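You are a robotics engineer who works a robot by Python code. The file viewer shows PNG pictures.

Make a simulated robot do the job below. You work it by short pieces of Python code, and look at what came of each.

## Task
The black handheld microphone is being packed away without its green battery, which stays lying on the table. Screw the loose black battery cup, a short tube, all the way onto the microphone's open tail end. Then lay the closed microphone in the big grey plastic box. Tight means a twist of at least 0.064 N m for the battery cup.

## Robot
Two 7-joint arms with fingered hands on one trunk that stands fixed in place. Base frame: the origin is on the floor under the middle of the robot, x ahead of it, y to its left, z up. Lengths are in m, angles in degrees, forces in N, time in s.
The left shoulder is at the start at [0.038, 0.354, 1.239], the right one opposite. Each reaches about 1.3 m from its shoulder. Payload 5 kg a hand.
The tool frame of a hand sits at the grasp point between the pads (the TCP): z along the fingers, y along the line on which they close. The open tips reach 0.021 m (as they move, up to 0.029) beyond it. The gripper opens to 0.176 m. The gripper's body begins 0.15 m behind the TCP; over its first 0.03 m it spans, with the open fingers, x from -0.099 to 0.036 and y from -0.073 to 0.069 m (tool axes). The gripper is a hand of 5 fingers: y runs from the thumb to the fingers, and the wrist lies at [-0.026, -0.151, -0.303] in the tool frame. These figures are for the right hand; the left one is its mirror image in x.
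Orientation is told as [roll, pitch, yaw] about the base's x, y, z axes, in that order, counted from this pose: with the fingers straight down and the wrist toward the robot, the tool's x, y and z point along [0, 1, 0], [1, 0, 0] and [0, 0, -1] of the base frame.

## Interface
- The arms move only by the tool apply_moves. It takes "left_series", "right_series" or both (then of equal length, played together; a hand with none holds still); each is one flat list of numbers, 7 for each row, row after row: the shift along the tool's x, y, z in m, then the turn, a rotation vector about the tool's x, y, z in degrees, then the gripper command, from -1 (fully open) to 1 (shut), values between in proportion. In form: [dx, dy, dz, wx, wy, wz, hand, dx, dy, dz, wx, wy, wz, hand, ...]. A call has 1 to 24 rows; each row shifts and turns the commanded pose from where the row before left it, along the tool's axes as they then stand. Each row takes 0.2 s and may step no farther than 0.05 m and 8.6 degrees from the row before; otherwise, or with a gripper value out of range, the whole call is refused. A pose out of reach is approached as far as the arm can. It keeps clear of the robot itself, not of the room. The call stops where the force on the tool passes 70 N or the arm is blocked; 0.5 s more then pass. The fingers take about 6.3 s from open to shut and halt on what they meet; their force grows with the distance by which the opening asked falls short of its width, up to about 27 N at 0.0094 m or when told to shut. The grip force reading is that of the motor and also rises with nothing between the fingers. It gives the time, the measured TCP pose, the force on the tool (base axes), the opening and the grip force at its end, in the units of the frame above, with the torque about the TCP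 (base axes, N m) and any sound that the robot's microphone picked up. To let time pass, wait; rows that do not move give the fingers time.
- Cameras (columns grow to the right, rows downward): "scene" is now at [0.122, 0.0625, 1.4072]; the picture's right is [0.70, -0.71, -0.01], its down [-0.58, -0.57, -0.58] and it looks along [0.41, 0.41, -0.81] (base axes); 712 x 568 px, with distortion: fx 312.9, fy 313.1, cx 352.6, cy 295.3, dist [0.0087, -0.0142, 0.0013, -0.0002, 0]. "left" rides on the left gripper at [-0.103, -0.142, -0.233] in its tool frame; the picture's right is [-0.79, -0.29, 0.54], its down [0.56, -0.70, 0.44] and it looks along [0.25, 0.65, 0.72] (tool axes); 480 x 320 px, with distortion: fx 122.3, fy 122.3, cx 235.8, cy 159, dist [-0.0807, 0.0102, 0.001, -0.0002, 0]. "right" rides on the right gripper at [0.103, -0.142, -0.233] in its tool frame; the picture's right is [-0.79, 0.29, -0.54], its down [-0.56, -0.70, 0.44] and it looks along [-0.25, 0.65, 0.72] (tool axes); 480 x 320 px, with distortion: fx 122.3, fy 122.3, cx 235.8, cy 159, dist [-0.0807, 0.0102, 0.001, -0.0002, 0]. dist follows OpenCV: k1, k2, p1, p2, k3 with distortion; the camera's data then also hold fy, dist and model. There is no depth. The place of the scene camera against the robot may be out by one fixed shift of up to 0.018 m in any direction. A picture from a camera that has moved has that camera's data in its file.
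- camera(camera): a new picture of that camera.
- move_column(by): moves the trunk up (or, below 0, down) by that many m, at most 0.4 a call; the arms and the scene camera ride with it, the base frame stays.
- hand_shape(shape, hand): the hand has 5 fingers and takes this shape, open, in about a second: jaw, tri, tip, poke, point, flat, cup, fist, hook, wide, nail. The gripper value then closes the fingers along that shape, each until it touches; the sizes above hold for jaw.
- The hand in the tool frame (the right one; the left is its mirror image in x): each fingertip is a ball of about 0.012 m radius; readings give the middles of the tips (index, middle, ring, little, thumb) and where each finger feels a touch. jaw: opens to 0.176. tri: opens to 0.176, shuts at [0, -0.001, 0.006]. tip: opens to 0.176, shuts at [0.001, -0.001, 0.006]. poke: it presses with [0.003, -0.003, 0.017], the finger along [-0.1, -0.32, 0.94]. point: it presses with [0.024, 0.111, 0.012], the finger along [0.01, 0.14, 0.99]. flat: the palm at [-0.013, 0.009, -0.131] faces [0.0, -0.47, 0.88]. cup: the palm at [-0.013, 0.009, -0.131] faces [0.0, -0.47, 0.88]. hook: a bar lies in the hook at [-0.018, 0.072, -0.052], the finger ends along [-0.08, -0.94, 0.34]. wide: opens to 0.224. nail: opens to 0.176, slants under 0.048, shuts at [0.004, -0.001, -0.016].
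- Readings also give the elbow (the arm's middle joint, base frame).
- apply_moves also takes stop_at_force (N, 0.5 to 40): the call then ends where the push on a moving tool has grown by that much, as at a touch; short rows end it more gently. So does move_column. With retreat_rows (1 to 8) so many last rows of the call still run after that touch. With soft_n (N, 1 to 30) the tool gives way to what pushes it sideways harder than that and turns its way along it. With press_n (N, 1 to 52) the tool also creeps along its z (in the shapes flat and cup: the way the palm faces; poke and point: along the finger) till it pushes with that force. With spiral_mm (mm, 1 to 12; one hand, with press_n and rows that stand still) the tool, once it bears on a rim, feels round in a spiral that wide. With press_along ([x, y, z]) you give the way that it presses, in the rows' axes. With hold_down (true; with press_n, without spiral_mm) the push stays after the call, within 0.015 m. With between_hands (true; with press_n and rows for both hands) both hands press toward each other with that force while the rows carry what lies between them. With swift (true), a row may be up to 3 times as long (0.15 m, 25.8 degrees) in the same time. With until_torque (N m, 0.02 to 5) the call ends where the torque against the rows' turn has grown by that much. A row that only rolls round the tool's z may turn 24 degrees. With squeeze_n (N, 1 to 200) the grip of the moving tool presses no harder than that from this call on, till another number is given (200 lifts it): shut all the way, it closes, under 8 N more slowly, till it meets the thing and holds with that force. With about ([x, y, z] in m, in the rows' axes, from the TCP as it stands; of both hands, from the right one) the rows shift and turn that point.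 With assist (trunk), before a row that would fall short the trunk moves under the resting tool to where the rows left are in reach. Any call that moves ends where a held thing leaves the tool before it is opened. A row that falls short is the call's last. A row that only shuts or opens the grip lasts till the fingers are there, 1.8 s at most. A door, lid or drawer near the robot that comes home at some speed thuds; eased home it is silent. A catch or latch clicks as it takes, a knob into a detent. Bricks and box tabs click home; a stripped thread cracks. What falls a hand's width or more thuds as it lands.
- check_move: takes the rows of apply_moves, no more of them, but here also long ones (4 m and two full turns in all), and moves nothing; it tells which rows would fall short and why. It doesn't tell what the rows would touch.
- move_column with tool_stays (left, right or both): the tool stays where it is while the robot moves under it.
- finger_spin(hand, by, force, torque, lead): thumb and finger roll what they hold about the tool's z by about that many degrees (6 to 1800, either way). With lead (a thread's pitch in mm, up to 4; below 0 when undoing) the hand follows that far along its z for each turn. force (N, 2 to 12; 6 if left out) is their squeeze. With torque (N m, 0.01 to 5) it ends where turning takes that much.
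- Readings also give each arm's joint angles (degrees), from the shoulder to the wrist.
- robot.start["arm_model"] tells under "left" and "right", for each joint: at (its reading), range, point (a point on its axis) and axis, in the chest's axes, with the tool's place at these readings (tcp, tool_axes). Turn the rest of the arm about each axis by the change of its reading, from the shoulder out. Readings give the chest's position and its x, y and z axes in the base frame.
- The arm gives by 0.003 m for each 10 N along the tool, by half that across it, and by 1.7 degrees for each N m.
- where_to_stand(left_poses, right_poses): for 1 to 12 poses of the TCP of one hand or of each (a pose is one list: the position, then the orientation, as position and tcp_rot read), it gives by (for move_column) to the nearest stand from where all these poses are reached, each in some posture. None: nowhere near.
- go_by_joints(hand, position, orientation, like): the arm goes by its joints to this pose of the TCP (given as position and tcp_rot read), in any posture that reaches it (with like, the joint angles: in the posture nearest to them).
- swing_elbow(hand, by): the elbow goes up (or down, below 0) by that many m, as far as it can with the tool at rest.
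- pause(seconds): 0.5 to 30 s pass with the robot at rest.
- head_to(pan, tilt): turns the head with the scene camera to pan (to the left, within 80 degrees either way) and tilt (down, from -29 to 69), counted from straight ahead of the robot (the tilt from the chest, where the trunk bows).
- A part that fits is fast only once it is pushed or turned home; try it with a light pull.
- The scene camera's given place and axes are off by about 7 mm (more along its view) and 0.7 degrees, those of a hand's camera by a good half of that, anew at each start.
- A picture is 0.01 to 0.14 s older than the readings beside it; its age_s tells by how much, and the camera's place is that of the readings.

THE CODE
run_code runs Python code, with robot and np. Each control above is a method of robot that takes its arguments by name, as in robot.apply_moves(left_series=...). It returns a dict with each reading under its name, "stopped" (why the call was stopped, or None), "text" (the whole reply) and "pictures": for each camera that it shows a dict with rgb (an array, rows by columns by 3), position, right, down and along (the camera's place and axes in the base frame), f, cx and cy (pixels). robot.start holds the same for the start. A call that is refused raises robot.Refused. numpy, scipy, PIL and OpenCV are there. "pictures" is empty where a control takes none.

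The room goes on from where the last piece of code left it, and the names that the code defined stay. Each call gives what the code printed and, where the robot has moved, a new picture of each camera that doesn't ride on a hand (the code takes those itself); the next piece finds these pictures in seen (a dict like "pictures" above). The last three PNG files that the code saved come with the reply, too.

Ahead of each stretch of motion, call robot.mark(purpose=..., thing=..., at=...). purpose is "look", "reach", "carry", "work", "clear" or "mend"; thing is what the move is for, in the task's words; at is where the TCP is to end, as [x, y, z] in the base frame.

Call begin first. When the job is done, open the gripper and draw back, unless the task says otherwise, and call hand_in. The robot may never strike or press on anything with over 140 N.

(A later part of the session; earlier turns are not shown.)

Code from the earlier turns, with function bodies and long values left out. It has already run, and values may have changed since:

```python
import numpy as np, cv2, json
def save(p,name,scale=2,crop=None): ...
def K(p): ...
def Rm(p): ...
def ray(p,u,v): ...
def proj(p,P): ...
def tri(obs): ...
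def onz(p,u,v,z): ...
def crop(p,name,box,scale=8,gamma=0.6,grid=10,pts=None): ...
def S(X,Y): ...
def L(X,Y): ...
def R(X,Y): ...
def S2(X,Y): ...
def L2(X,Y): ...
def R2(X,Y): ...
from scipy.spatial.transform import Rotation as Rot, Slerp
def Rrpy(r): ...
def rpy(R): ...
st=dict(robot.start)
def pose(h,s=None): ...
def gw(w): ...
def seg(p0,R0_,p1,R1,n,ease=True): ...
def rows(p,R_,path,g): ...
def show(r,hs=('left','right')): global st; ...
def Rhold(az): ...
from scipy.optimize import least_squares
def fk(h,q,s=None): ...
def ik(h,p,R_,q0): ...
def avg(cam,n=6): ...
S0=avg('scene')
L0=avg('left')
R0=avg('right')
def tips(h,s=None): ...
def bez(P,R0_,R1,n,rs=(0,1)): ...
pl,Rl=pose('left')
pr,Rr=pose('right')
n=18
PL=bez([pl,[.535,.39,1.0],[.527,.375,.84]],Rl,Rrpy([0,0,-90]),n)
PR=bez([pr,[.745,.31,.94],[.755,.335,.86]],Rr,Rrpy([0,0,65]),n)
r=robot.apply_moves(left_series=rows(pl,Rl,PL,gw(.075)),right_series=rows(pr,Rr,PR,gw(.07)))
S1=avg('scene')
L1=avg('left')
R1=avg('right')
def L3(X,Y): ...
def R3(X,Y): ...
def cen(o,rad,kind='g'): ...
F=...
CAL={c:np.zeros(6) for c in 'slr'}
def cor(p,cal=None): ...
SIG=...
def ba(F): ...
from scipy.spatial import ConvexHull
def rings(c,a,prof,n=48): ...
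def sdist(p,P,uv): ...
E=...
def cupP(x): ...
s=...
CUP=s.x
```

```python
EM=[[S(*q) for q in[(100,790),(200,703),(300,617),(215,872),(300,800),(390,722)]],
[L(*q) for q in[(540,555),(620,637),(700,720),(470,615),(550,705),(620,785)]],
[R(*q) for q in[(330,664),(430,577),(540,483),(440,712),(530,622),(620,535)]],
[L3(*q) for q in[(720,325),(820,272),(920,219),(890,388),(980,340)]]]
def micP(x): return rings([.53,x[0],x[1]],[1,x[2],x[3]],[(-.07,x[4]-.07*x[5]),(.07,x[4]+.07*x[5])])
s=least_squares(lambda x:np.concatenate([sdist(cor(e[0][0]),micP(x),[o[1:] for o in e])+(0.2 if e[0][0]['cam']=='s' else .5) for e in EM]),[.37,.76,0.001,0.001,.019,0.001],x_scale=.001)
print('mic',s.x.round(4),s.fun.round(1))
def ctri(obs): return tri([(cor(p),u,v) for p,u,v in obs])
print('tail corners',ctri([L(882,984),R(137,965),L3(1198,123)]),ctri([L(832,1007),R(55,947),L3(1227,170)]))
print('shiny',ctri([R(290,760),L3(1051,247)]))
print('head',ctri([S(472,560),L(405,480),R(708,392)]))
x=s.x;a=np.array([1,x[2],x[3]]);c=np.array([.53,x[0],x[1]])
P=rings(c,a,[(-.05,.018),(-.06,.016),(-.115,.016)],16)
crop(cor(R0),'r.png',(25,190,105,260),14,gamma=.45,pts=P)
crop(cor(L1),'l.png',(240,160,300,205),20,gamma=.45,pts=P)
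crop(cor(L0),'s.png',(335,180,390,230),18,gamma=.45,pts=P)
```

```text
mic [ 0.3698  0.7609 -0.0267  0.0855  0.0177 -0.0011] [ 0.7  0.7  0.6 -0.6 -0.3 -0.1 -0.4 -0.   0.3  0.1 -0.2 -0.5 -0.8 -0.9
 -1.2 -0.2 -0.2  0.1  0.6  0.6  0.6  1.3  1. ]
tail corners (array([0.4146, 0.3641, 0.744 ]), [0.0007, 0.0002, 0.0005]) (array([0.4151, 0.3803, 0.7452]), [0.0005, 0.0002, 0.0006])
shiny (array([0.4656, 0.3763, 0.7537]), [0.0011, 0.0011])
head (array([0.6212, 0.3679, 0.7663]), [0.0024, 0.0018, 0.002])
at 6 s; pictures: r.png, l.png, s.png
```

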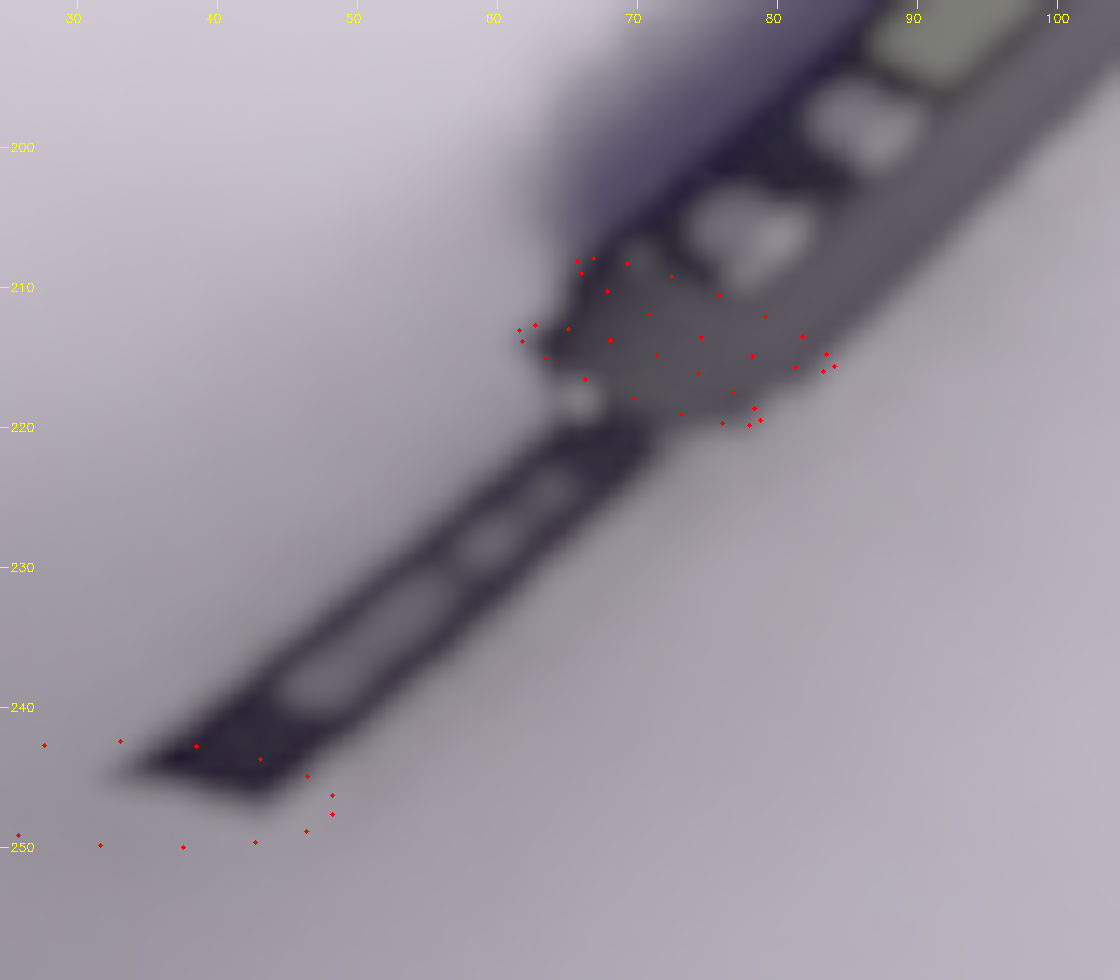

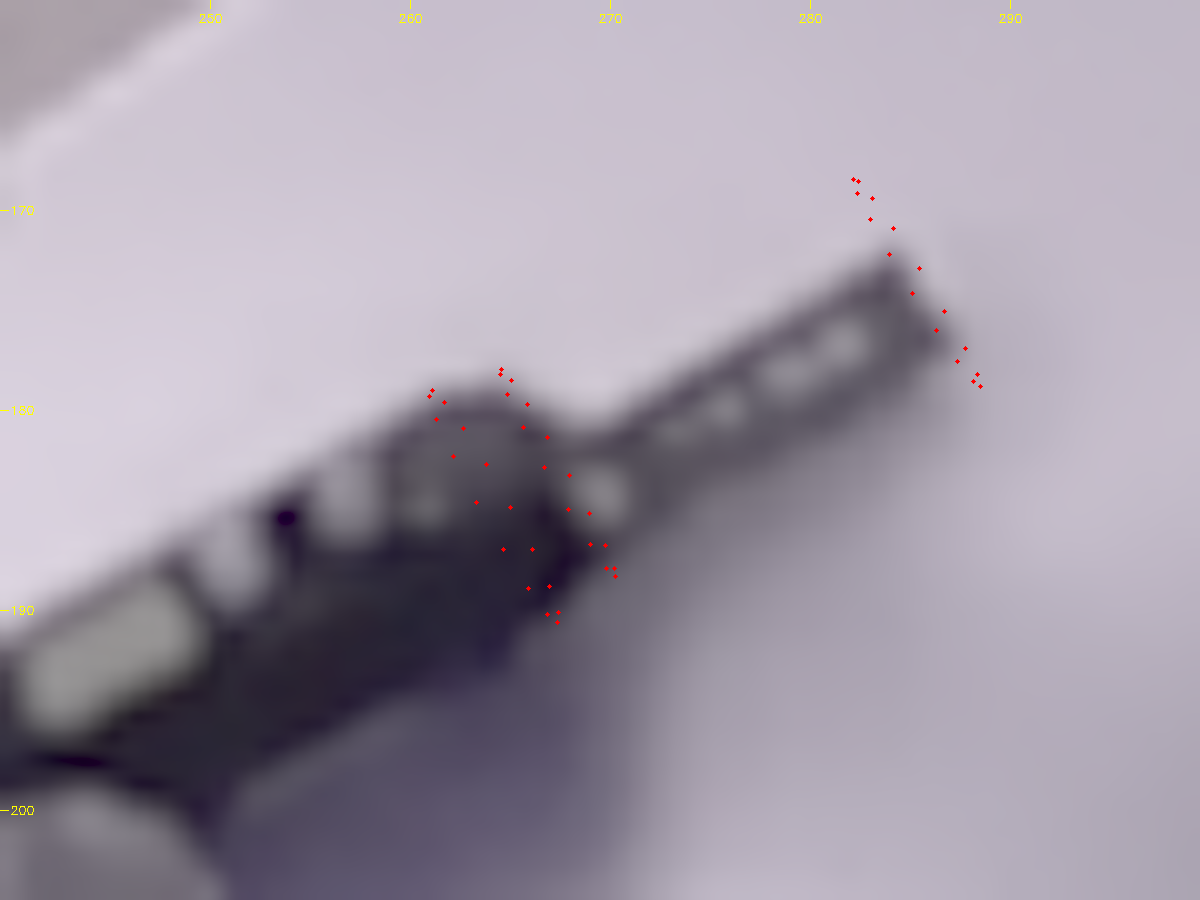

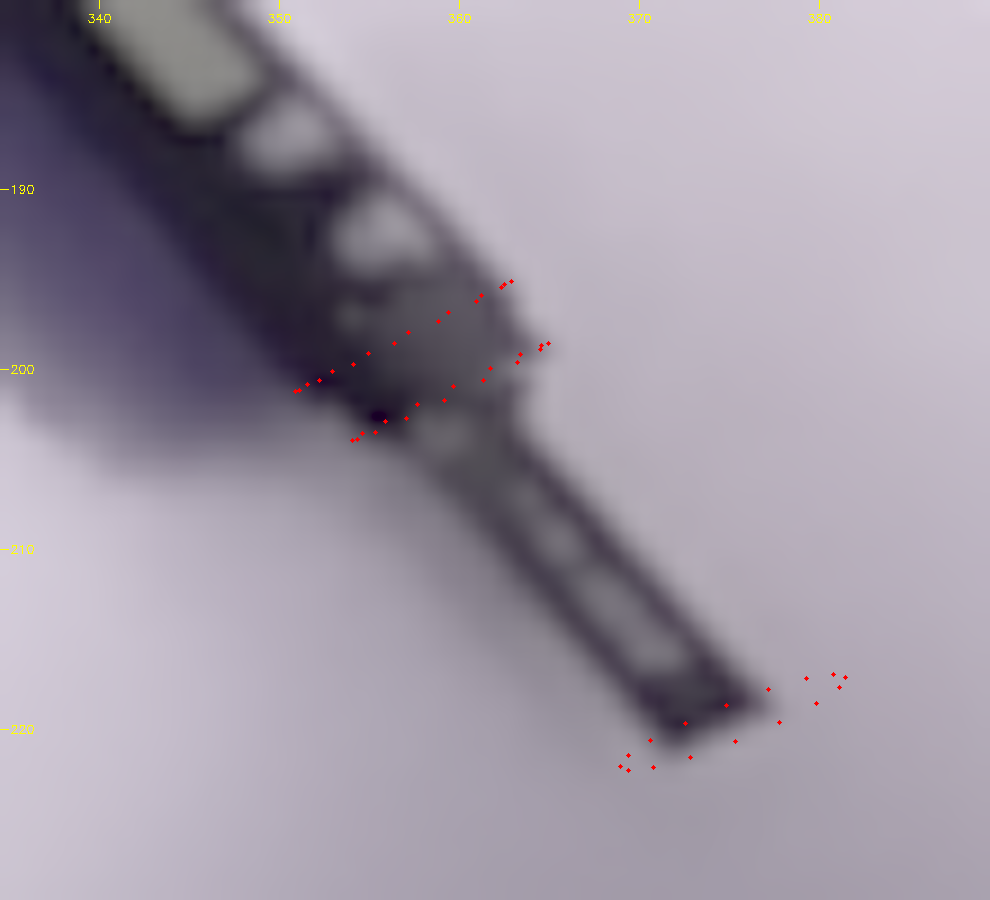

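```python
def unit(v): v=np.array(v,float);return v/np.linalg.norm(v)
x=unit([1,-.023,.053]);y=unit([-.023,-1,0]);RG=np.stack([x,y,np.cross(x,y)],1)
robot.mark(purpose='reach',thing='black handheld microphone and black battery cup',at=[.527,.370,.767])
pl,Rl=pose('left');pr,Rr=pose('right');n=7
PL=bez([pl,[.527,.370,.80],[.527,.370,.767]],Rl,RG,n)
PR=bez([pr,[.748,.3297,.845],[.748,.3297,.803]],Rr,Rrpy([0,0,65]),n)
r=robot.apply_moves(left_series=rows(pl,Rl,PL,gw(.056)),right_series=rows(pr,Rr,PR,gw(.058)))
show(r); st2=dict(st)
def snap(n=6):
    o=[]
    for c in('scene','left','right'):
        p=avg(c,n);p['cam']=c[0];o.append(p)
    return o
Sa,La,Ra=snap()
crop(cor(La),'l.png',(170,150,310,260),9,pts=tips('left'))
crop(cor(Ra),'r.png',(185,130,275,225),11,pts=np.r_[tips('right'),cupP(CUP)[::4]])
crop(cor(Sa),'s.png',(340,200,490,315),9,pts=np.r_[tips('left'),tips('right')])
```

```text
t 8.1 stopped None
  left_position [0.5275, 0.3697, 0.766]
  left_tcp_rot [2.9, -0.2, -91.5]
  left_wrist_force [0.7, 0.3, -0.1]
  left_torque [0.02, 0.03, 0.01]
  left_width 0.0534
  left_finger_force 0.1
  left_shape jaw
  left_fingertips [[-0.0105, 0.0405, 0.0066], [0.0191, 0.0403, 0.0066], [0.0479, 0.0408, -0.0004], [0.0745, 0.0453, -0.0212], [0.0001, -0.0422, 0.0059]]
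  left_joint angles [18.0, 53.2, -15.5, 120.4, 87.6, -84.0, -54.7]
  left_elbow [0.1465, 0.7486, 0.9504]
  right_position [0.7471, 0.3297, 0.8034]
  right_tcp_rot [0.2, 0.0, 65.2]
  right_wrist_force [-0.3, -0.1, 0.1]
  right_torque [-0.03, -0.02, 0.03]
  right_width 0.0574
  right_finger_force 0.0
  right_shape tip
  right_fingertips [[0.0004, 0.042, 0.0071], [-0.0151, -0.0063, -0.0834], [-0.0439, -0.0121, -0.0973], [-0.0624, -0.0144, -0.1079], [0.0005, -0.0431, 0.0052]]
  right_joint angles [82.6, -8.2, -88.8, 63.8, 72.6, -50.5, 8.8]
  right_elbow [0.5182, -0.2454, 1.1438]
  left joints allow a turn about the tool's z of [110.0, -90.0]
  right joints allow a turn about the tool's z of [70.0, -40.0]
  trunk travel left (down, up) [-0.398, 0.403]
  chest position [0.0351, 0.0009, 1.2405]
  chest axes [[0.9964, 0.0, -0.0852], [0.0, 1.0, -0.0002], [0.0852, 0.0002, 0.9964]]
  head pan, tilt [44.6, 53.9]
at 8 s; pictures: scene, l.png, r.png, s.png
```

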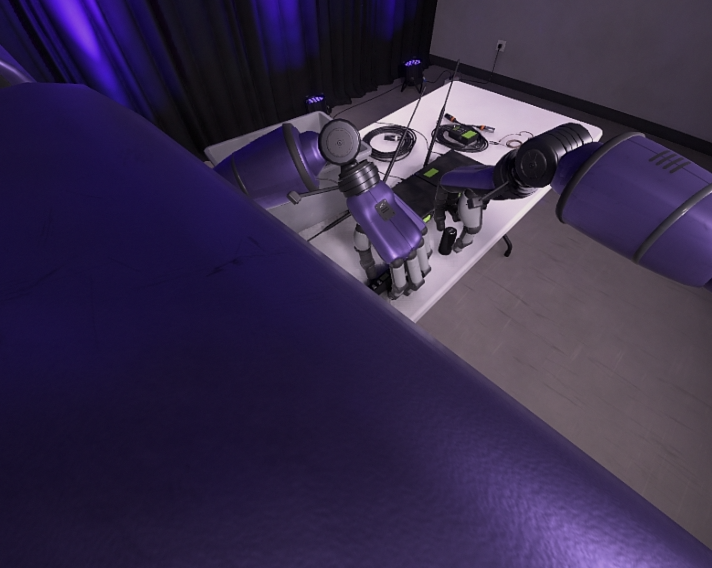

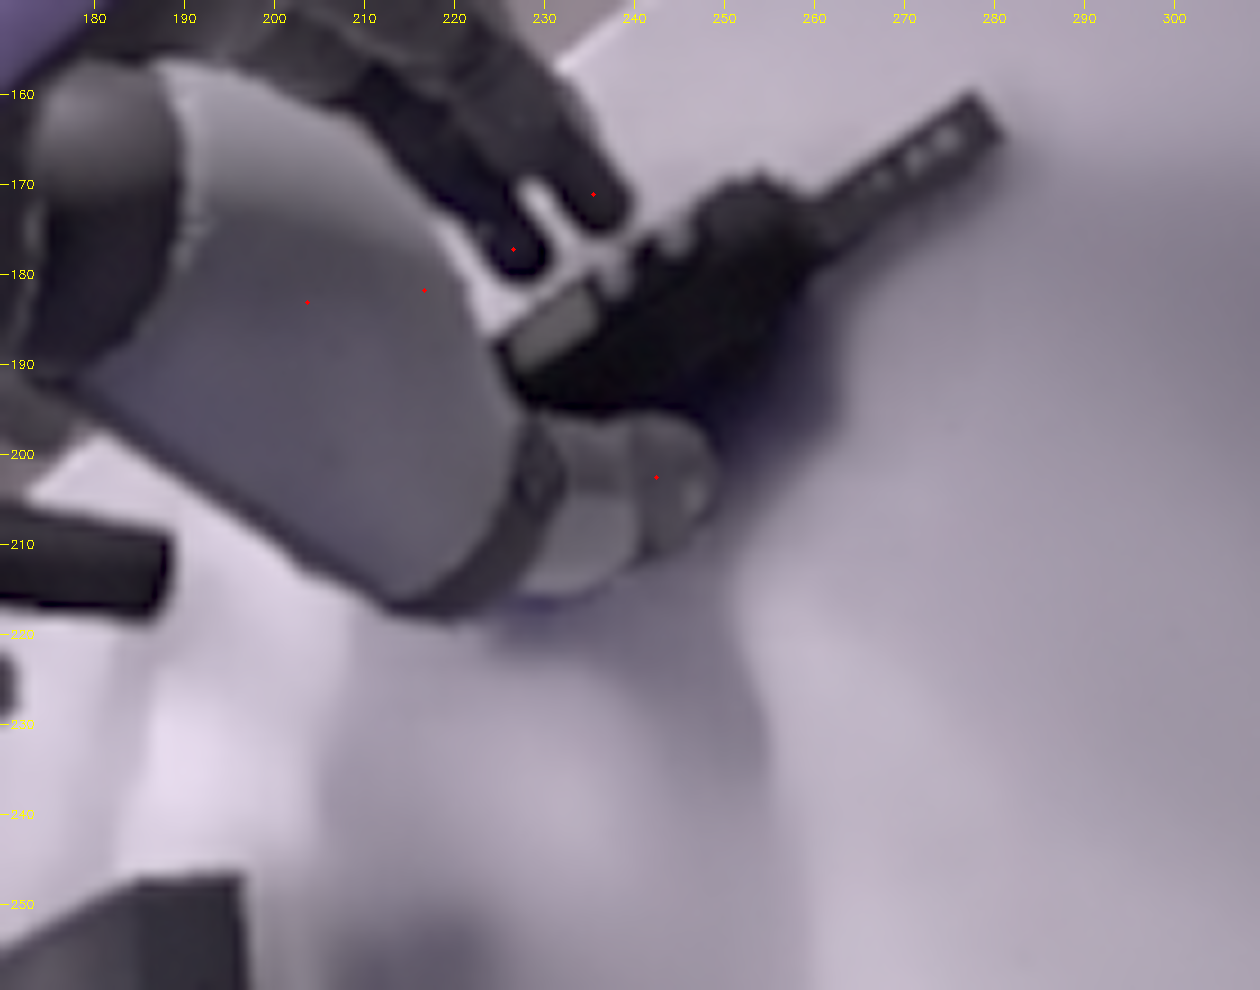

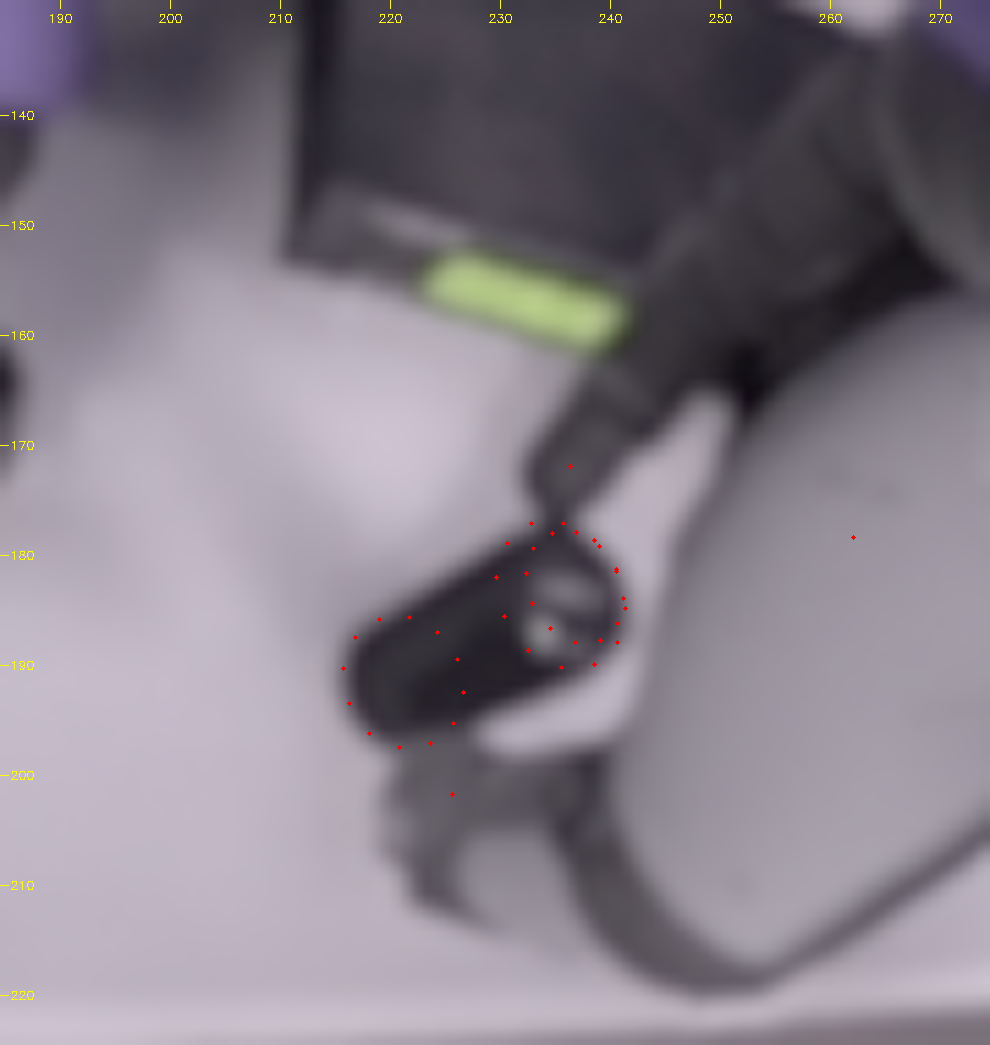

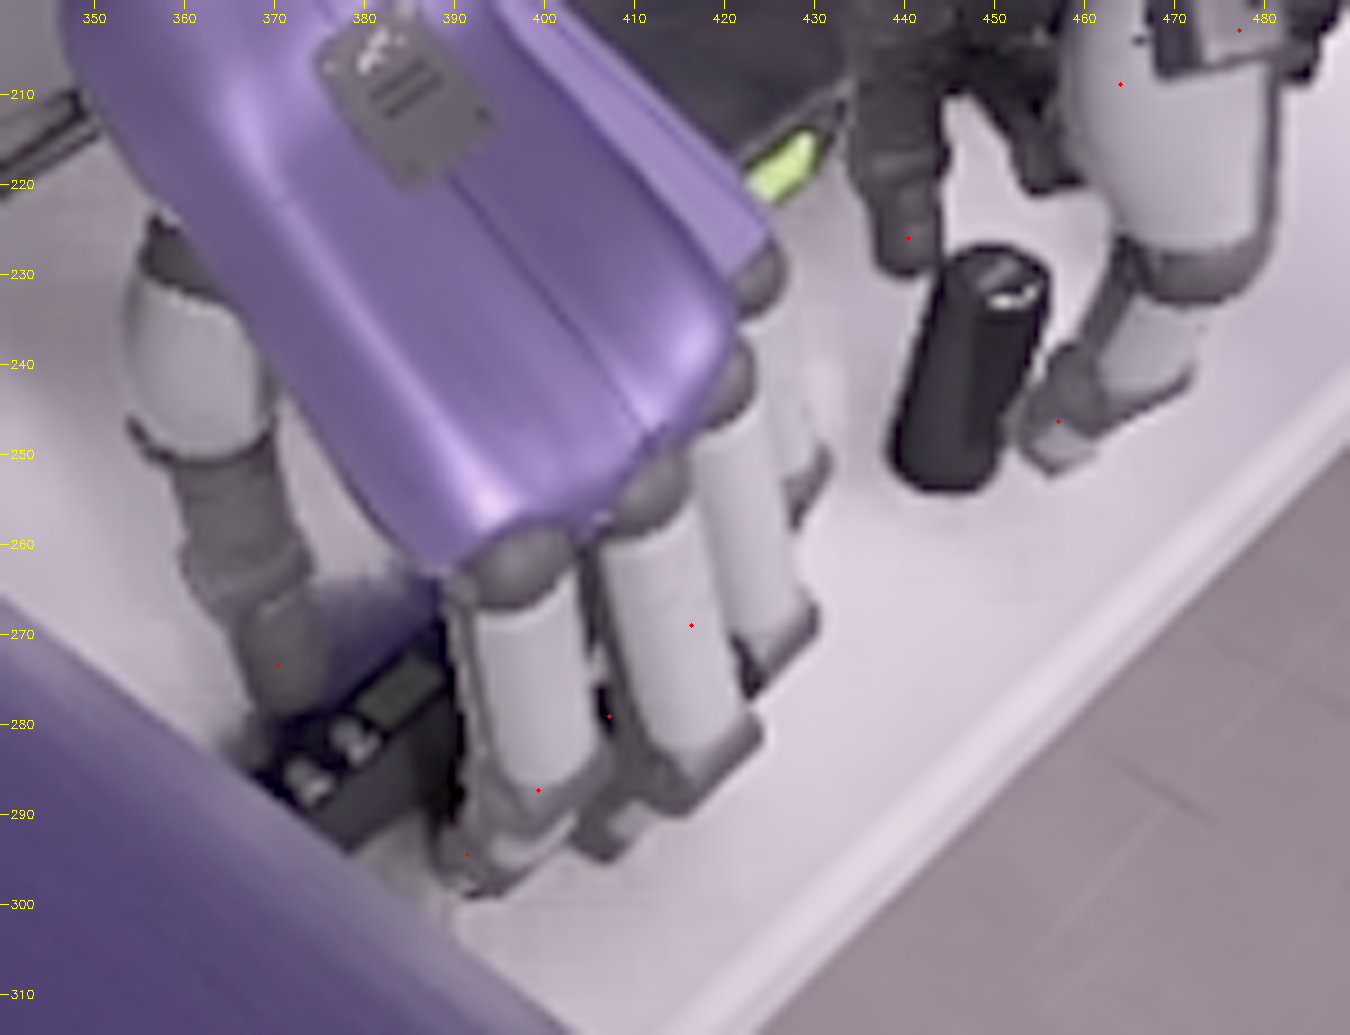

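```python
robot.mark(purpose='reach',thing='black battery cup',at=[.7476,.3295,.803])
r=robot.apply_moves(right_series=[0,0,0,0,0,0,1]*2,squeeze_n=12);show(r,['right'])
robot.mark(purpose='reach',thing='black handheld microphone',at=[.527,.370,.767])
r=robot.apply_moves(left_series=[0,0,0,0,0,0,1]*2,squeeze_n=25);show(r)
st3=dict(st)
Sb,Lb,Rb=snap()
crop(cor(Lb),'l.png',(170,150,310,260),9,pts=tips('left'))
crop(cor(Rb),'r.png',(185,130,275,225),11,pts=np.r_[tips('right'),cupP(CUP)[::4]])
crop(cor(Sb),'s.png',(340,200,490,315),9,pts=np.r_[tips('left'),tips('right')])
```

```text
t 10.2 stopped None
  right_position [0.7476, 0.3294, 0.8037]
  right_tcp_rot [0.2, 0.0, 65.2]
  right_wrist_force [0.1, -0.5, -0.4]
  right_mean force [0.04, 0.09, 0.16]
  right_torque [-0.01, -0.03, 0.01]
  right_width 0.0377
  right_finger_force 11.9
  right_shape tip
  right_fingertips [[0.0009, 0.0291, 0.0058], [-0.0148, -0.0065, -0.0943], [-0.0428, -0.0125, -0.107], [-0.0626, -0.0123, -0.1174], [-0.0002, -0.0286, 0.0031]]
  right_touch [[0.0004, 0.0199, 0.0057], None, None, None, [-0.0017, -0.0179, 0.0049]]
  right_joint angles [82.6, -8.3, -88.8, 63.7, 72.6, -50.5, 8.8]
  right_elbow [0.5182, -0.2454, 1.1438]
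  right joints allow a turn about the tool's z of [70.0, -40.0]
  trunk travel left (down, up) [-0.398, 0.403]
  chest position [0.0352, 0.0009, 1.2404]
  chest axes [[0.9964, 0.0, -0.0853], [0.0, 1.0, -0.0001], [0.0853, 0.0001, 0.9964]]
  head pan, tilt [44.6, 53.9]
t 12.2 stopped None
  left_position [0.5276, 0.3697, 0.7663]
  left_tcp_rot [2.8, -0.1, -91.7]
  left_wrist_force [-0.5, 0.3, -0.6]
  left_mean force [0.29, 0.02, 0.04]
  left_torque [-0.02, 0.09, -0.02]
  left_width 0.0281
  left_finger_force 25.1
  left_shape jaw
  left_fingertips [[-0.0097, 0.026, 0.0084], [0.0202, 0.0254, 0.006], [0.0489, 0.0239, 0.0007], [0.0739, 0.0239, -0.0203], [-0.0011, -0.0311, 0.0051]]
  left_touch [[-0.0116, 0.016, 0.0083], [0.0186, 0.0151, 0.0062], [0.0472, 0.0145, 0.0018], None, [-0.0001, -0.0213, 0.0052]]
  left_joint angles [18.1, 53.2, -15.5, 120.3, 87.7, -84.0, -54.7]
  left_elbow [0.1465, 0.7486, 0.9504]
  right_position [0.7476, 0.3295, 0.8037]
  right_tcp_rot [0.2, 0.0, 65.2]
  right_wrist_force [0.7, 0.2, 0.5]
  right_mean force [0.19, -0.09, 0.16]
  right_torque [0.01, 0.0, -0.02]
  right_width 0.0365
  right_finger_force 12.0
  right_shape tip
  right_fingertips [[0.0004, 0.0294, 0.0074], [-0.016, -0.0041, -0.1029], [-0.0432, -0.007, -0.115], [-0.0641, -0.0104, -0.1231], [-0.0002, -0.0286, 0.0031]]
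  right_touch [[0.0009, 0.0201, 0.0058], None, None, None, [-0.0003, -0.0181, 0.0052]]
  right_joint angles [82.6, -8.3, -88.8, 63.6, 72.6, -50.5, 8.8]
  right_elbow [0.5182, -0.2454, 1.1438]
  left joints allow a turn about the tool's z of [110.0, -90.0]
  trunk travel left (down, up) [-0.398, 0.403]
  chest position [0.0352, 0.0009, 1.2404]
  chest axes [[0.9964, 0.0, -0.0853], [0.0, 1.0, -0.0001], [0.0853, 0.0001, 0.9964]]
  head pan, tilt [44.6, 53.9]
at 12 s; pictures: scene, l.png, r.png, s.png
```

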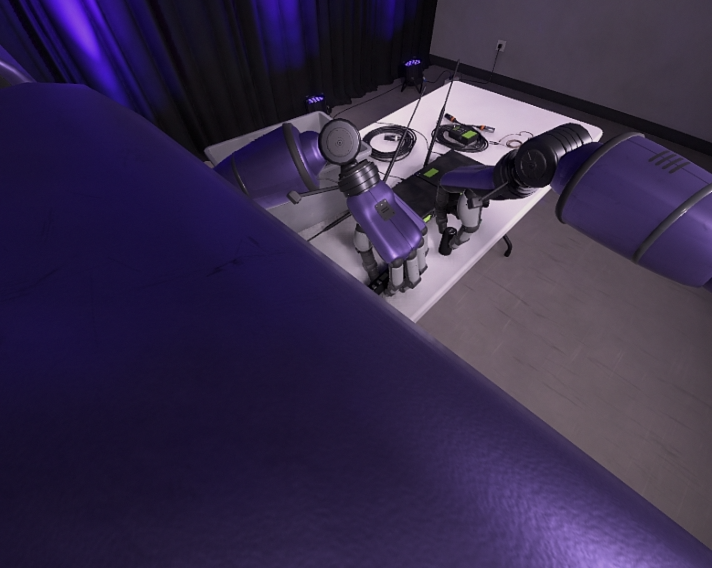

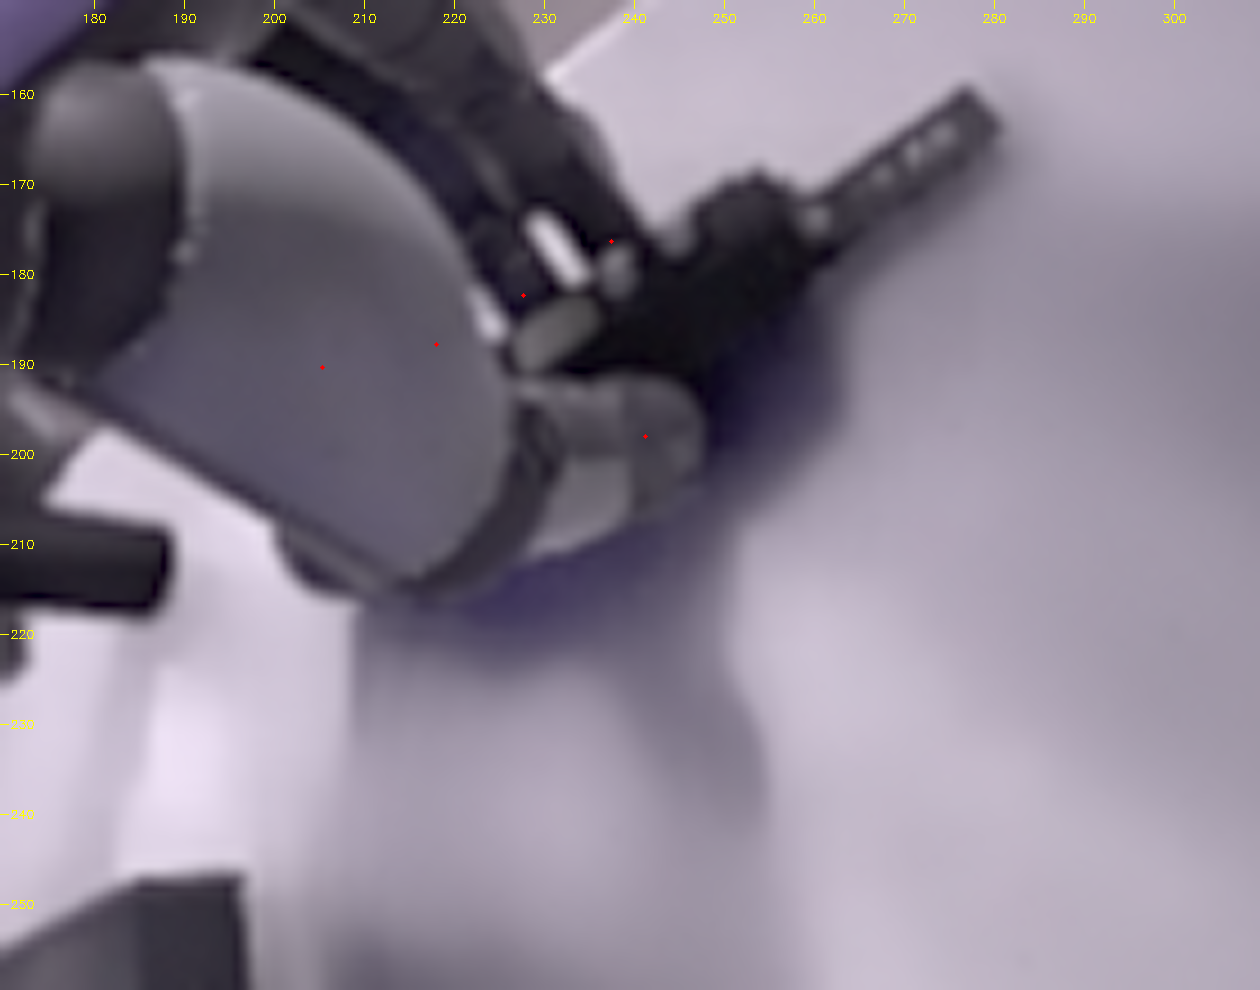

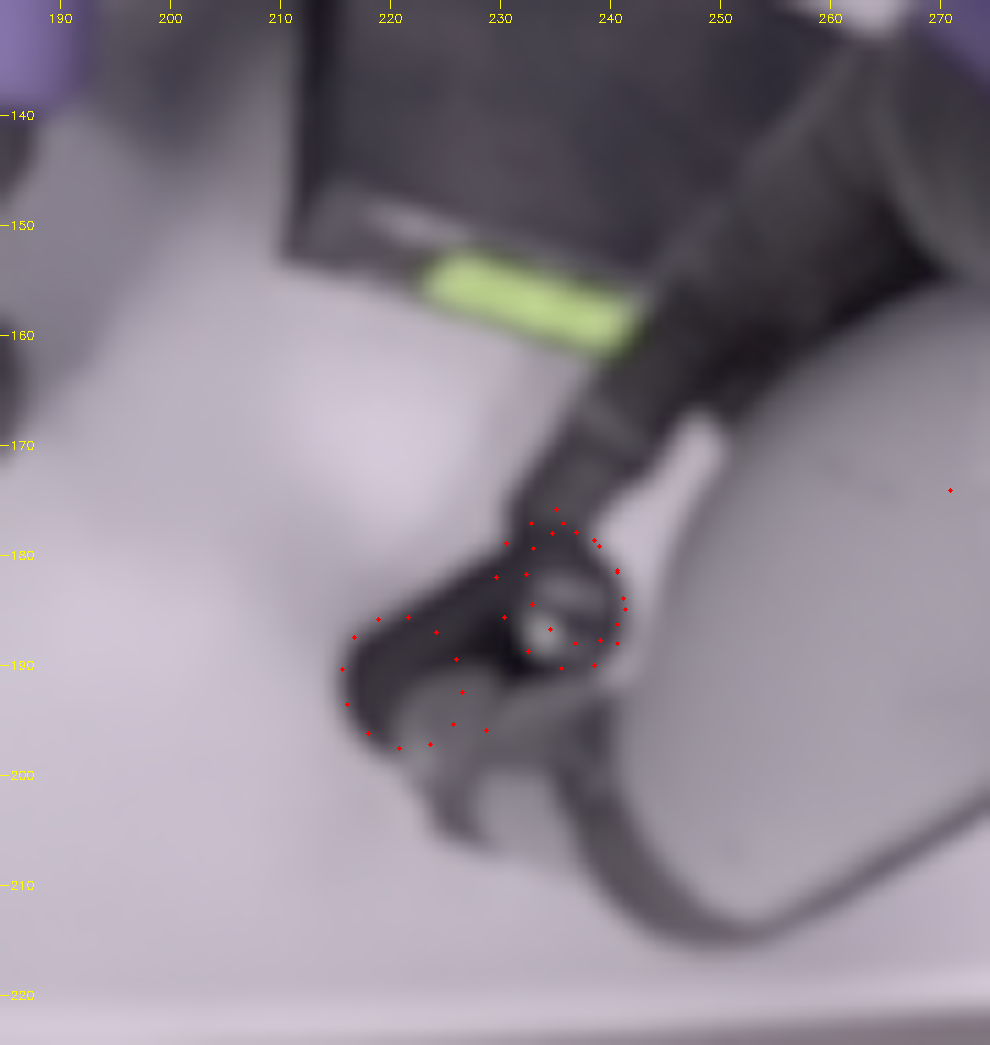

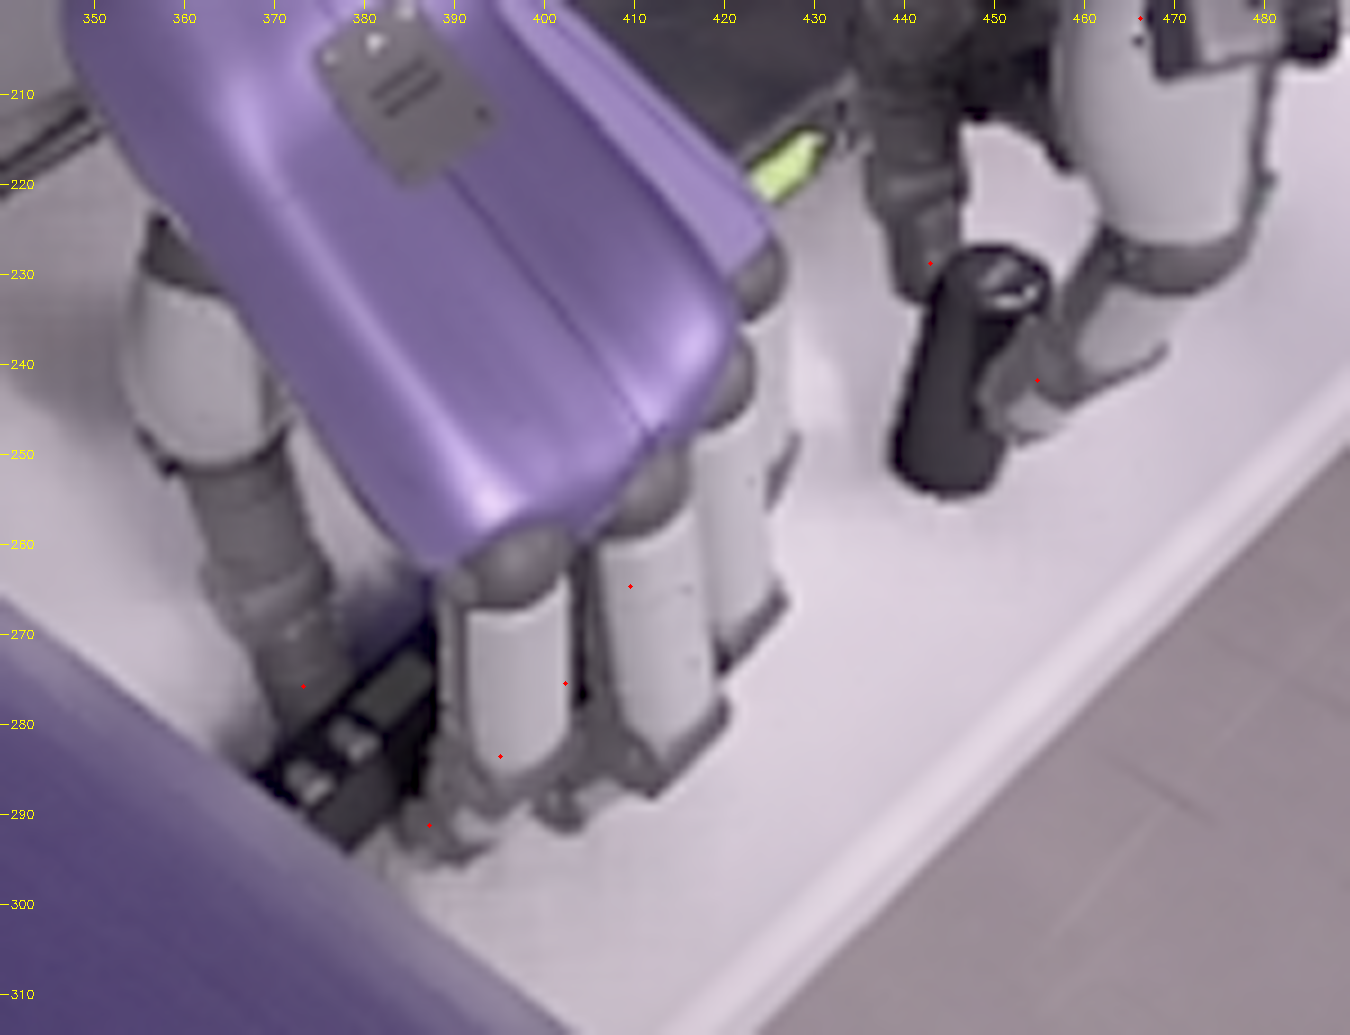

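```python
zt=.742
print('table rear',[onz(cor(L1),u/3,v/3,zt) for u,v in[(830,428),(1000,411),(1200,585),(1435,740)]])
BFR=ctri([S2(897,492),R2(395,200)]);BBL=ctri([S2(80,495),L2(68,1026)]);print(BFR,BBL)
zr=.922
BOX=np.array([onz(cor(L0),*L2(447,1055)[1:],zr),onz(cor(S0),*S2(897,492)[1:],zr),onz(cor(S0),*S2(645,310)[1:],zr),onz(cor(S0),*S2(80,495)[1:],zr)]);print(BOX)
RIM=np.concatenate([np.linspace(BOX[i],BOX[(i+1)%4],30) for i in range(4)])
pl,Rl=pose('left');pr,Rr=pose('right');n=22
HL=np.array([.51,.295,.97])
PL=bez([pl,pl+[0,0,.13],HL+[0.005,.03,0],HL],Rl,Rhold(-80),n,rs=(.12,1))
PR=bez([pr,pr+[0,0,.25],[.70,.31,1.19],[.509,.289,1.165]],Rr,Rrpy([0.2,0,65]),n)
print(robot.check_move(left_series=rows(pl,Rl,PL,1),right_series=rows(pr,Rr,PR,1))['text'])
q=np.array(st['left_joint angles'])
for (p,R_),(p2,_) in zip(PL,PR):
    q,e=ik('left',p,R_,q);J=fk('left',q)[2];fa=J[5]+unit(J[3]-J[5])*.1
    print(p.round(3),q.round(0),'elb',J[3].round(2),'wr',J[5].round(2),'d',np.linalg.norm(RIM-fa,axis=1).min().round(3),np.linalg.norm(RIM-J[5],axis=1).min().round(3),'head z',(p+R_@[.095,0,.006])[2].round(3),'R',p2.round(3))
for a in(rows(pl,Rl,PL,1),rows(pr,Rr,PR,1)):
    a=np.reshape(a,(-1,7));print(np.linalg.norm(a[:,:3],axis=1).max(),np.linalg.norm(a[:,3:6],axis=1).max())
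```

```text
table rear [array([0.3805, 0.2617, 0.742 ]), array([0.2566, 0.3539, 0.742 ]), array([0.2631, 0.5275, 0.742 ]), array([0.2607, 0.6035, 0.742 ])]
(array([0.7738, 0.6492, 0.9058]), [0.0013, 0.0013]) (array([0.4454, 0.9803, 0.9151]), [0.0017, 0.0017])
[[0.3914 0.7107 0.922 ]
 [0.7544 0.6318 0.922 ]
 [0.8019 0.8933 0.922 ]
 [0.4406 0.9639 0.922 ]]
every row is in reach
left fingertips at the last pose, as now bent (base frame): [[0.537, 0.291, 0.98], [0.535, 0.293, 0.95], [0.534, 0.298, 0.922], [0.53, 0.32, 0.896], [0.48, 0.284, 0.971]]
right fingertips at the last pose, as now bent (base frame): [[0.52, 0.315, 1.157], [0.52, 0.278, 1.266], [0.545, 0.263, 1.278], [0.563, 0.252, 1.286], [0.496, 0.262, 1.159]]
[0.528 0.37  0.776] [ 20.  52. -17. 118.  88. -85. -55.] elb [0.16 0.74 0.95] wr [0.54 0.52 1.08] d 0.179 0.22 head z 0.775 R [0.748 0.329 0.823]
[0.527 0.369 0.788] [ 21.  52. -17. 119.  89. -86. -54.] elb [0.16 0.74 0.95] wr [0.54 0.52 1.09] d 0.186 0.229 head z 0.787 R [0.747 0.329 0.845]
[0.527 0.369 0.801] [ 22.  53. -16. 119.  89. -87. -53.] elb [0.17 0.75 0.96] wr [0.54 0.52 1.1 ] d 0.195 0.239 head z 0.8 R [0.746 0.329 0.871]
[0.527 0.367 0.816] [ 23.  53. -15. 119.  91. -87. -51.] elb [0.17 0.75 0.96] wr [0.55 0.53 1.12] d 0.199 0.243 head z 0.812 R [0.745 0.328 0.898]
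[0.527 0.366 0.831] [ 22.  53. -13. 118.  95. -87. -48.] elb [0.17 0.75 0.96] wr [0.55 0.55 1.12] d 0.19 0.233 head z 0.822 R [0.742 0.328 0.927]
[0.526 0.363 0.846] [ 21.  53. -10. 116.  99. -86. -44.] elb [0.16 0.75 0.96] wr [0.55 0.57 1.12] d 0.181 0.222 head z 0.83 R [0.739 0.327 0.956]
[0.525 0.361 0.862] [ 19.  53.  -8. 115. 103. -84. -41.] elb [0.15 0.75 0.95] wr [0.56 0.59 1.11] d 0.172 0.21 head z 0.838 R [0.734 0.325 0.985]
[0.524 0.357 0.877] [ 17.  52.  -5. 114. 106. -82. -37.] elb [0.14 0.75 0.95] wr [0.55 0.6  1.11] d 0.161 0.197 head z 0.845 R [0.728 0.324 1.013]
[0.523 0.353 0.891] [ 14.  52.  -2. 113. 109. -80. -33.] elb [0.13 0.75 0.94] wr [0.55 0.62 1.1 ] d 0.149 0.183 head z 0.852 R [0.721 0.322 1.04 ]
[0.522 0.349 0.904] [ 11.  51.   1. 113. 112. -78. -28.] elb [0.11 0.74 0.93] wr [0.54 0.64 1.08] d 0.136 0.168 head z 0.857 R [0.711 0.32  1.065]
[0.521 0.344 0.917] [  8.  50.   4. 113. 114. -75. -24.] elb [0.09 0.74 0.93] wr [0.52 0.65 1.07] d 0.123 0.153 head z 0.861 R [0.7   0.317 1.087]
[0.519 0.338 0.928] [  4.  49.   7. 114. 116. -71. -19.] elb [0.07 0.73 0.92] wr [0.5  0.65 1.06] d 0.109 0.137 head z 0.864 R [0.687 0.314 1.107]
[0.518 0.333 0.938] [ -0.  48.  10. 116. 117. -68. -15.] elb [0.05 0.73 0.91] wr [0.49 0.65 1.04] d 0.097 0.122 head z 0.867 R [0.672 0.312 1.124]
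[0.517 0.328 0.946] [ -4.  46.  12. 117. 117. -64. -10.] elb [0.02 0.72 0.9 ] wr [0.46 0.65 1.02] d 0.088 0.109 head z 0.869 R [0.655 0.309 1.138]
[0.516 0.322 0.953] [ -8.  44.  14. 119. 117. -60.  -5.] elb [-0.    0.71  0.89] wr [0.44 0.65 1.01] d 0.09 0.099 head z 0.871 R [0.637 0.306 1.149]
[0.514 0.317 0.959] [-12.  42.  16. 121. 117. -55.  -1.] elb [-0.03  0.7   0.88] wr [0.42 0.64 0.99] d 0.103 0.096 head z 0.872 R [0.618 0.303 1.158]
[0.513 0.312 0.963] [-15.  40.  17. 124. 116. -51.   4.] elb [-0.05  0.69  0.87] wr [0.39 0.63 0.98] d 0.122 0.098 head z 0.873 R [0.598 0.3   1.163]
[0.512 0.308 0.966] [-18.  39.  17. 126. 115. -47.   8.] elb [-0.08  0.68  0.87] wr [0.37 0.62 0.97] d 0.143 0.107 head z 0.873 R [0.579 0.297 1.166]
[0.512 0.304 0.968] [-21.  37.  17. 128. 114. -43.  12.] elb [-0.1   0.67  0.87] wr [0.35 0.6  0.96] d 0.166 0.12 head z 0.874 R [0.559 0.295 1.168]
[0.511 0.3   0.969] [-23.  36.  17. 130. 112. -38.  16.] elb [-0.11  0.66  0.87] wr [0.34 0.59 0.95] d 0.186 0.136 head z 0.874 R [0.54  0.293 1.168]
[0.51  0.297 0.97 ] [-25.  36.  16. 131. 111. -35.  20.] elb [-0.13  0.65  0.87] wr [0.32 0.58 0.95] d 0.205 0.153 head z 0.875 R [0.523 0.291 1.167]
[0.51  0.295 0.97 ] [-27.  35.  16. 133. 109. -32.  23.] elb [-0.14  0.65  0.88] wr [0.31 0.57 0.94] d 0.219 0.167 head z 0.875 R [0.509 0.289 1.165]
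0.01567102003204325 8.271235791313062
0.029428881143838268 0.011344853493618096
at 12 s; pictures: scene
```

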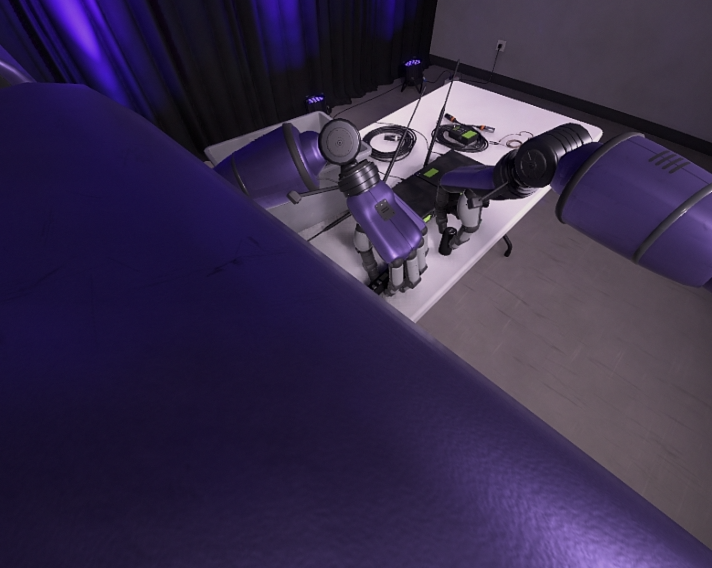

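```python
zr=.912
BOX=np.array([onz(cor(L0),*L2(447,1055)[1:],zr),onz(cor(S0),*S2(897,492)[1:],zr),onz(cor(S0),*S2(645,310)[1:],zr),onz(cor(S0),*S2(80,495)[1:],zr)]);print(BOX)
RIM=np.concatenate([np.linspace(BOX[i],BOX[(i+1)%4],30) for i in range(4)])
n=24;HL=np.array([.51,.295,.975]);RH=Rhold(-80)
P0=bez([pl,pl+[0,0,.2],HL+[0.0,.0,0.02],HL],Rl,RH,n)
Rz=lambda a:Rot.from_euler('z',a,degrees=True).as_matrix()
tilt=Rot.from_matrix(Rz(-101.5)@RH@Rl.T).as_rotvec()
tt=np.linspace(0,1,400);Rs=[Rz(101.5*(t+.45*t*(1-t)))@Rot.from_rotvec(tilt*(t-.45*t*(1-t))).as_matrix()@Rl for t in tt]
w=np.r_[0,.2,.6,np.ones(18),.8,.55,.25];w=np.cumsum(w)/w.sum()
PL=[(P0[i][0],Rs[int(round(w[i]*399))]) for i in range(n)]
PR=bez([pr,pr+[0,0,.2],[.745,.33,1.12],[.71,.31,1.19],[.509,.289,1.17]],Rr,Rrpy([0.2,0,65]),n)
q=np.array(st['left_joint angles'])
HP=np.array([[0,0,0],[0,.05,-.06],[0,.04,-.13],[-.07,.04,-.13],[-.07,.05,-.05],[0,-.06,-.1],[-.026,-.08,-.21],[-.026,-.151,-.303],[.103,-.142,-.233]])
for (p,R_),(p2,Q) in zip(PL,PR):
    q,e=ik('left',p,R_,q);J=fk('left',q)[2];fa=J[5]+unit(J[3]-J[5])*.1
    A=p+np.r_[HP*[-1,1,1],[[.1,0,0]]]@R_.T;B=p2+np.r_[HP,[[0,0,.05]]]@Q.T
    print(p.round(3),q.round(0),'elb',J[3].round(2),'d',np.linalg.norm(RIM-fa,axis=1).min().round(3),np.linalg.norm(RIM-J[5],axis=1).min().round(3),'hh',np.linalg.norm(A[:,None]-B,axis=2).min().round(3),'R',p2.round(3))
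for a in(rows(pl,Rl,PL,1),rows(pr,Rr,PR,1)):
    a=np.reshape(a,(-1,7));print(np.linalg.norm(a[:,:3],axis=1).max(),np.linalg.norm(a[:,3:6],axis=1).max())
print(robot.check_move(left_series=rows(pl,Rl,PL,1),right_series=rows(pr,Rr,PR,1))['text'])
```

```text
[[0.3896 0.7171 0.912 ]
 [0.7676 0.6436 0.912 ]
 [0.8161 0.9107 0.912 ]
 [0.4471 0.9828 0.912 ]]
[0.528 0.37  0.78 ] [ 21.  52. -17. 118.  88. -86. -54.] elb [0.16 0.74 0.95] d 0.194 0.237 hh 0.126 R [0.748 0.33  0.822]
[0.527 0.369 0.796] [ 22.  53. -16. 119.  89. -86. -52.] elb [0.17 0.75 0.95] d 0.204 0.249 hh 0.126 R [0.748 0.329 0.844]
[0.527 0.368 0.813] [ 22.  53. -15. 120.  89. -86. -46.] elb [0.17 0.75 0.96] d 0.215 0.262 hh 0.129 R [0.747 0.329 0.867]
[0.527 0.367 0.831] [ 23.  53. -14. 121.  89. -86. -37.] elb [0.17 0.75 0.96] d 0.225 0.275 hh 0.135 R [0.747 0.329 0.893]
[0.526 0.365 0.85 ] [ 24.  54. -13. 122.  88. -86. -29.] elb [0.17 0.75 0.97] d 0.235 0.287 hh 0.137 R [0.747 0.329 0.92 ]
[0.526 0.362 0.868] [ 24.  54. -12. 123.  89. -86. -21.] elb [0.17 0.76 0.97] d 0.245 0.298 hh 0.132 R [0.746 0.329 0.947]
[0.525 0.358 0.886] [ 24.  55. -11. 123.  89. -85. -14.] elb [0.17 0.76 0.98] d 0.253 0.307 hh 0.128 R [0.744 0.329 0.974]
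[0.524 0.354 0.902] [ 24.  55.  -9. 124.  90. -85.  -6.] elb [0.17 0.76 0.98] d 0.259 0.315 hh 0.126 R [0.742 0.328 1.   ]
[0.523 0.349 0.917] [ 23.  55.  -7. 125.  90. -84.   1.] elb [0.17 0.76 0.98] d 0.263 0.319 hh 0.128 R [0.739 0.327 1.025]
[0.521 0.344 0.931] [ 22.  56.  -5. 125.  91. -82.   7.] elb [0.16 0.77 0.98] d 0.264 0.32 hh 0.134 R [0.735 0.326 1.049]
[0.52  0.338 0.943] [ 20.  56.  -3. 126.  92. -81.  13.] elb [0.15 0.77 0.98] d 0.263 0.319 hh 0.137 R [0.73  0.324 1.071]
[0.519 0.332 0.953] [ 16.  56.   1. 127.  92. -79.  19.] elb [0.13 0.77 0.97] d 0.258 0.314 hh 0.143 R [0.722 0.322 1.092]
[0.517 0.327 0.962] [ 13.  55.   4. 128.  92. -77.  23.] elb [0.12 0.76 0.96] d 0.251 0.307 hh 0.138 R [0.713 0.32  1.11 ]
[0.516 0.321 0.968] [  9.  53.   8. 129.  92. -75.  28.] elb [0.1  0.76 0.95] d 0.24 0.295 hh 0.136 R [0.702 0.317 1.126]
[0.515 0.316 0.973] [  5.  51.  12. 131.  91. -73.  32.] elb [0.08 0.75 0.93] d 0.227 0.281 hh 0.135 R [0.689 0.315 1.139]
[0.514 0.311 0.977] [  0.  48.  15. 132.  91. -70.  35.] elb [0.05 0.73 0.91] d 0.213 0.264 hh 0.136 R [0.673 0.312 1.15 ]
[0.513 0.307 0.979] [ -4.  44.  18. 133.  90. -68.  37.] elb [0.03 0.71 0.89] d 0.202 0.245 hh 0.135 R [0.655 0.308 1.159]
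[0.512 0.303 0.98 ] [ -7.  40.  21. 134.  90. -65.  39.] elb [-0.    0.69  0.87] d 0.193 0.224 hh 0.135 R [0.636 0.305 1.165]
[0.511 0.3   0.98 ] [-11.  35.  22. 135.  90. -62.  39.] elb [-0.03  0.66  0.85] d 0.19 0.203 hh 0.138 R [0.614 0.302 1.17 ]
[0.511 0.298 0.98 ] [-14.  31.  23. 135.  90. -60.  38.] elb [-0.06  0.62  0.83] d 0.195 0.185 hh 0.142 R [0.592 0.299 1.172]
[0.51  0.296 0.979] [-16.  25.  24. 135.  92. -57.  36.] elb [-0.09  0.58  0.81] d 0.207 0.174 hh 0.149 R [0.57  0.296 1.173]
[0.51  0.296 0.978] [-18.  21.  24. 134.  93. -54.  34.] elb [-0.11  0.55  0.8 ] d 0.22 0.171 hh 0.15 R [0.548 0.293 1.173]
[0.51  0.295 0.976] [-19.  18.  24. 133.  95. -53.  32.] elb [-0.12  0.52  0.79] d 0.232 0.173 hh 0.146 R [0.527 0.291 1.172]
[0.51  0.295 0.975] [-20.  17.  23. 133.  96. -53.  31.] elb [-0.12  0.51  0.79] d 0.238 0.174 hh 0.145 R [0.509 0.289 1.17 ]
0.018589875475745768 7.501751903862455
0.02705835380074838 0.010402199074072678
every row is in reach
left fingertips at the last pose, as now bent (base frame): [[0.537, 0.291, 0.985], [0.535, 0.293, 0.955], [0.534, 0.298, 0.927], [0.53, 0.319, 0.901], [0.48, 0.284, 0.976]]
right fingertips at the last pose, as now bent (base frame): [[0.52, 0.315, 1.162], [0.52, 0.279, 1.272], [0.545, 0.264, 1.283], [0.563, 0.252, 1.291], [0.496, 0.262, 1.165]]
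at 12 s; pictures: scene
```

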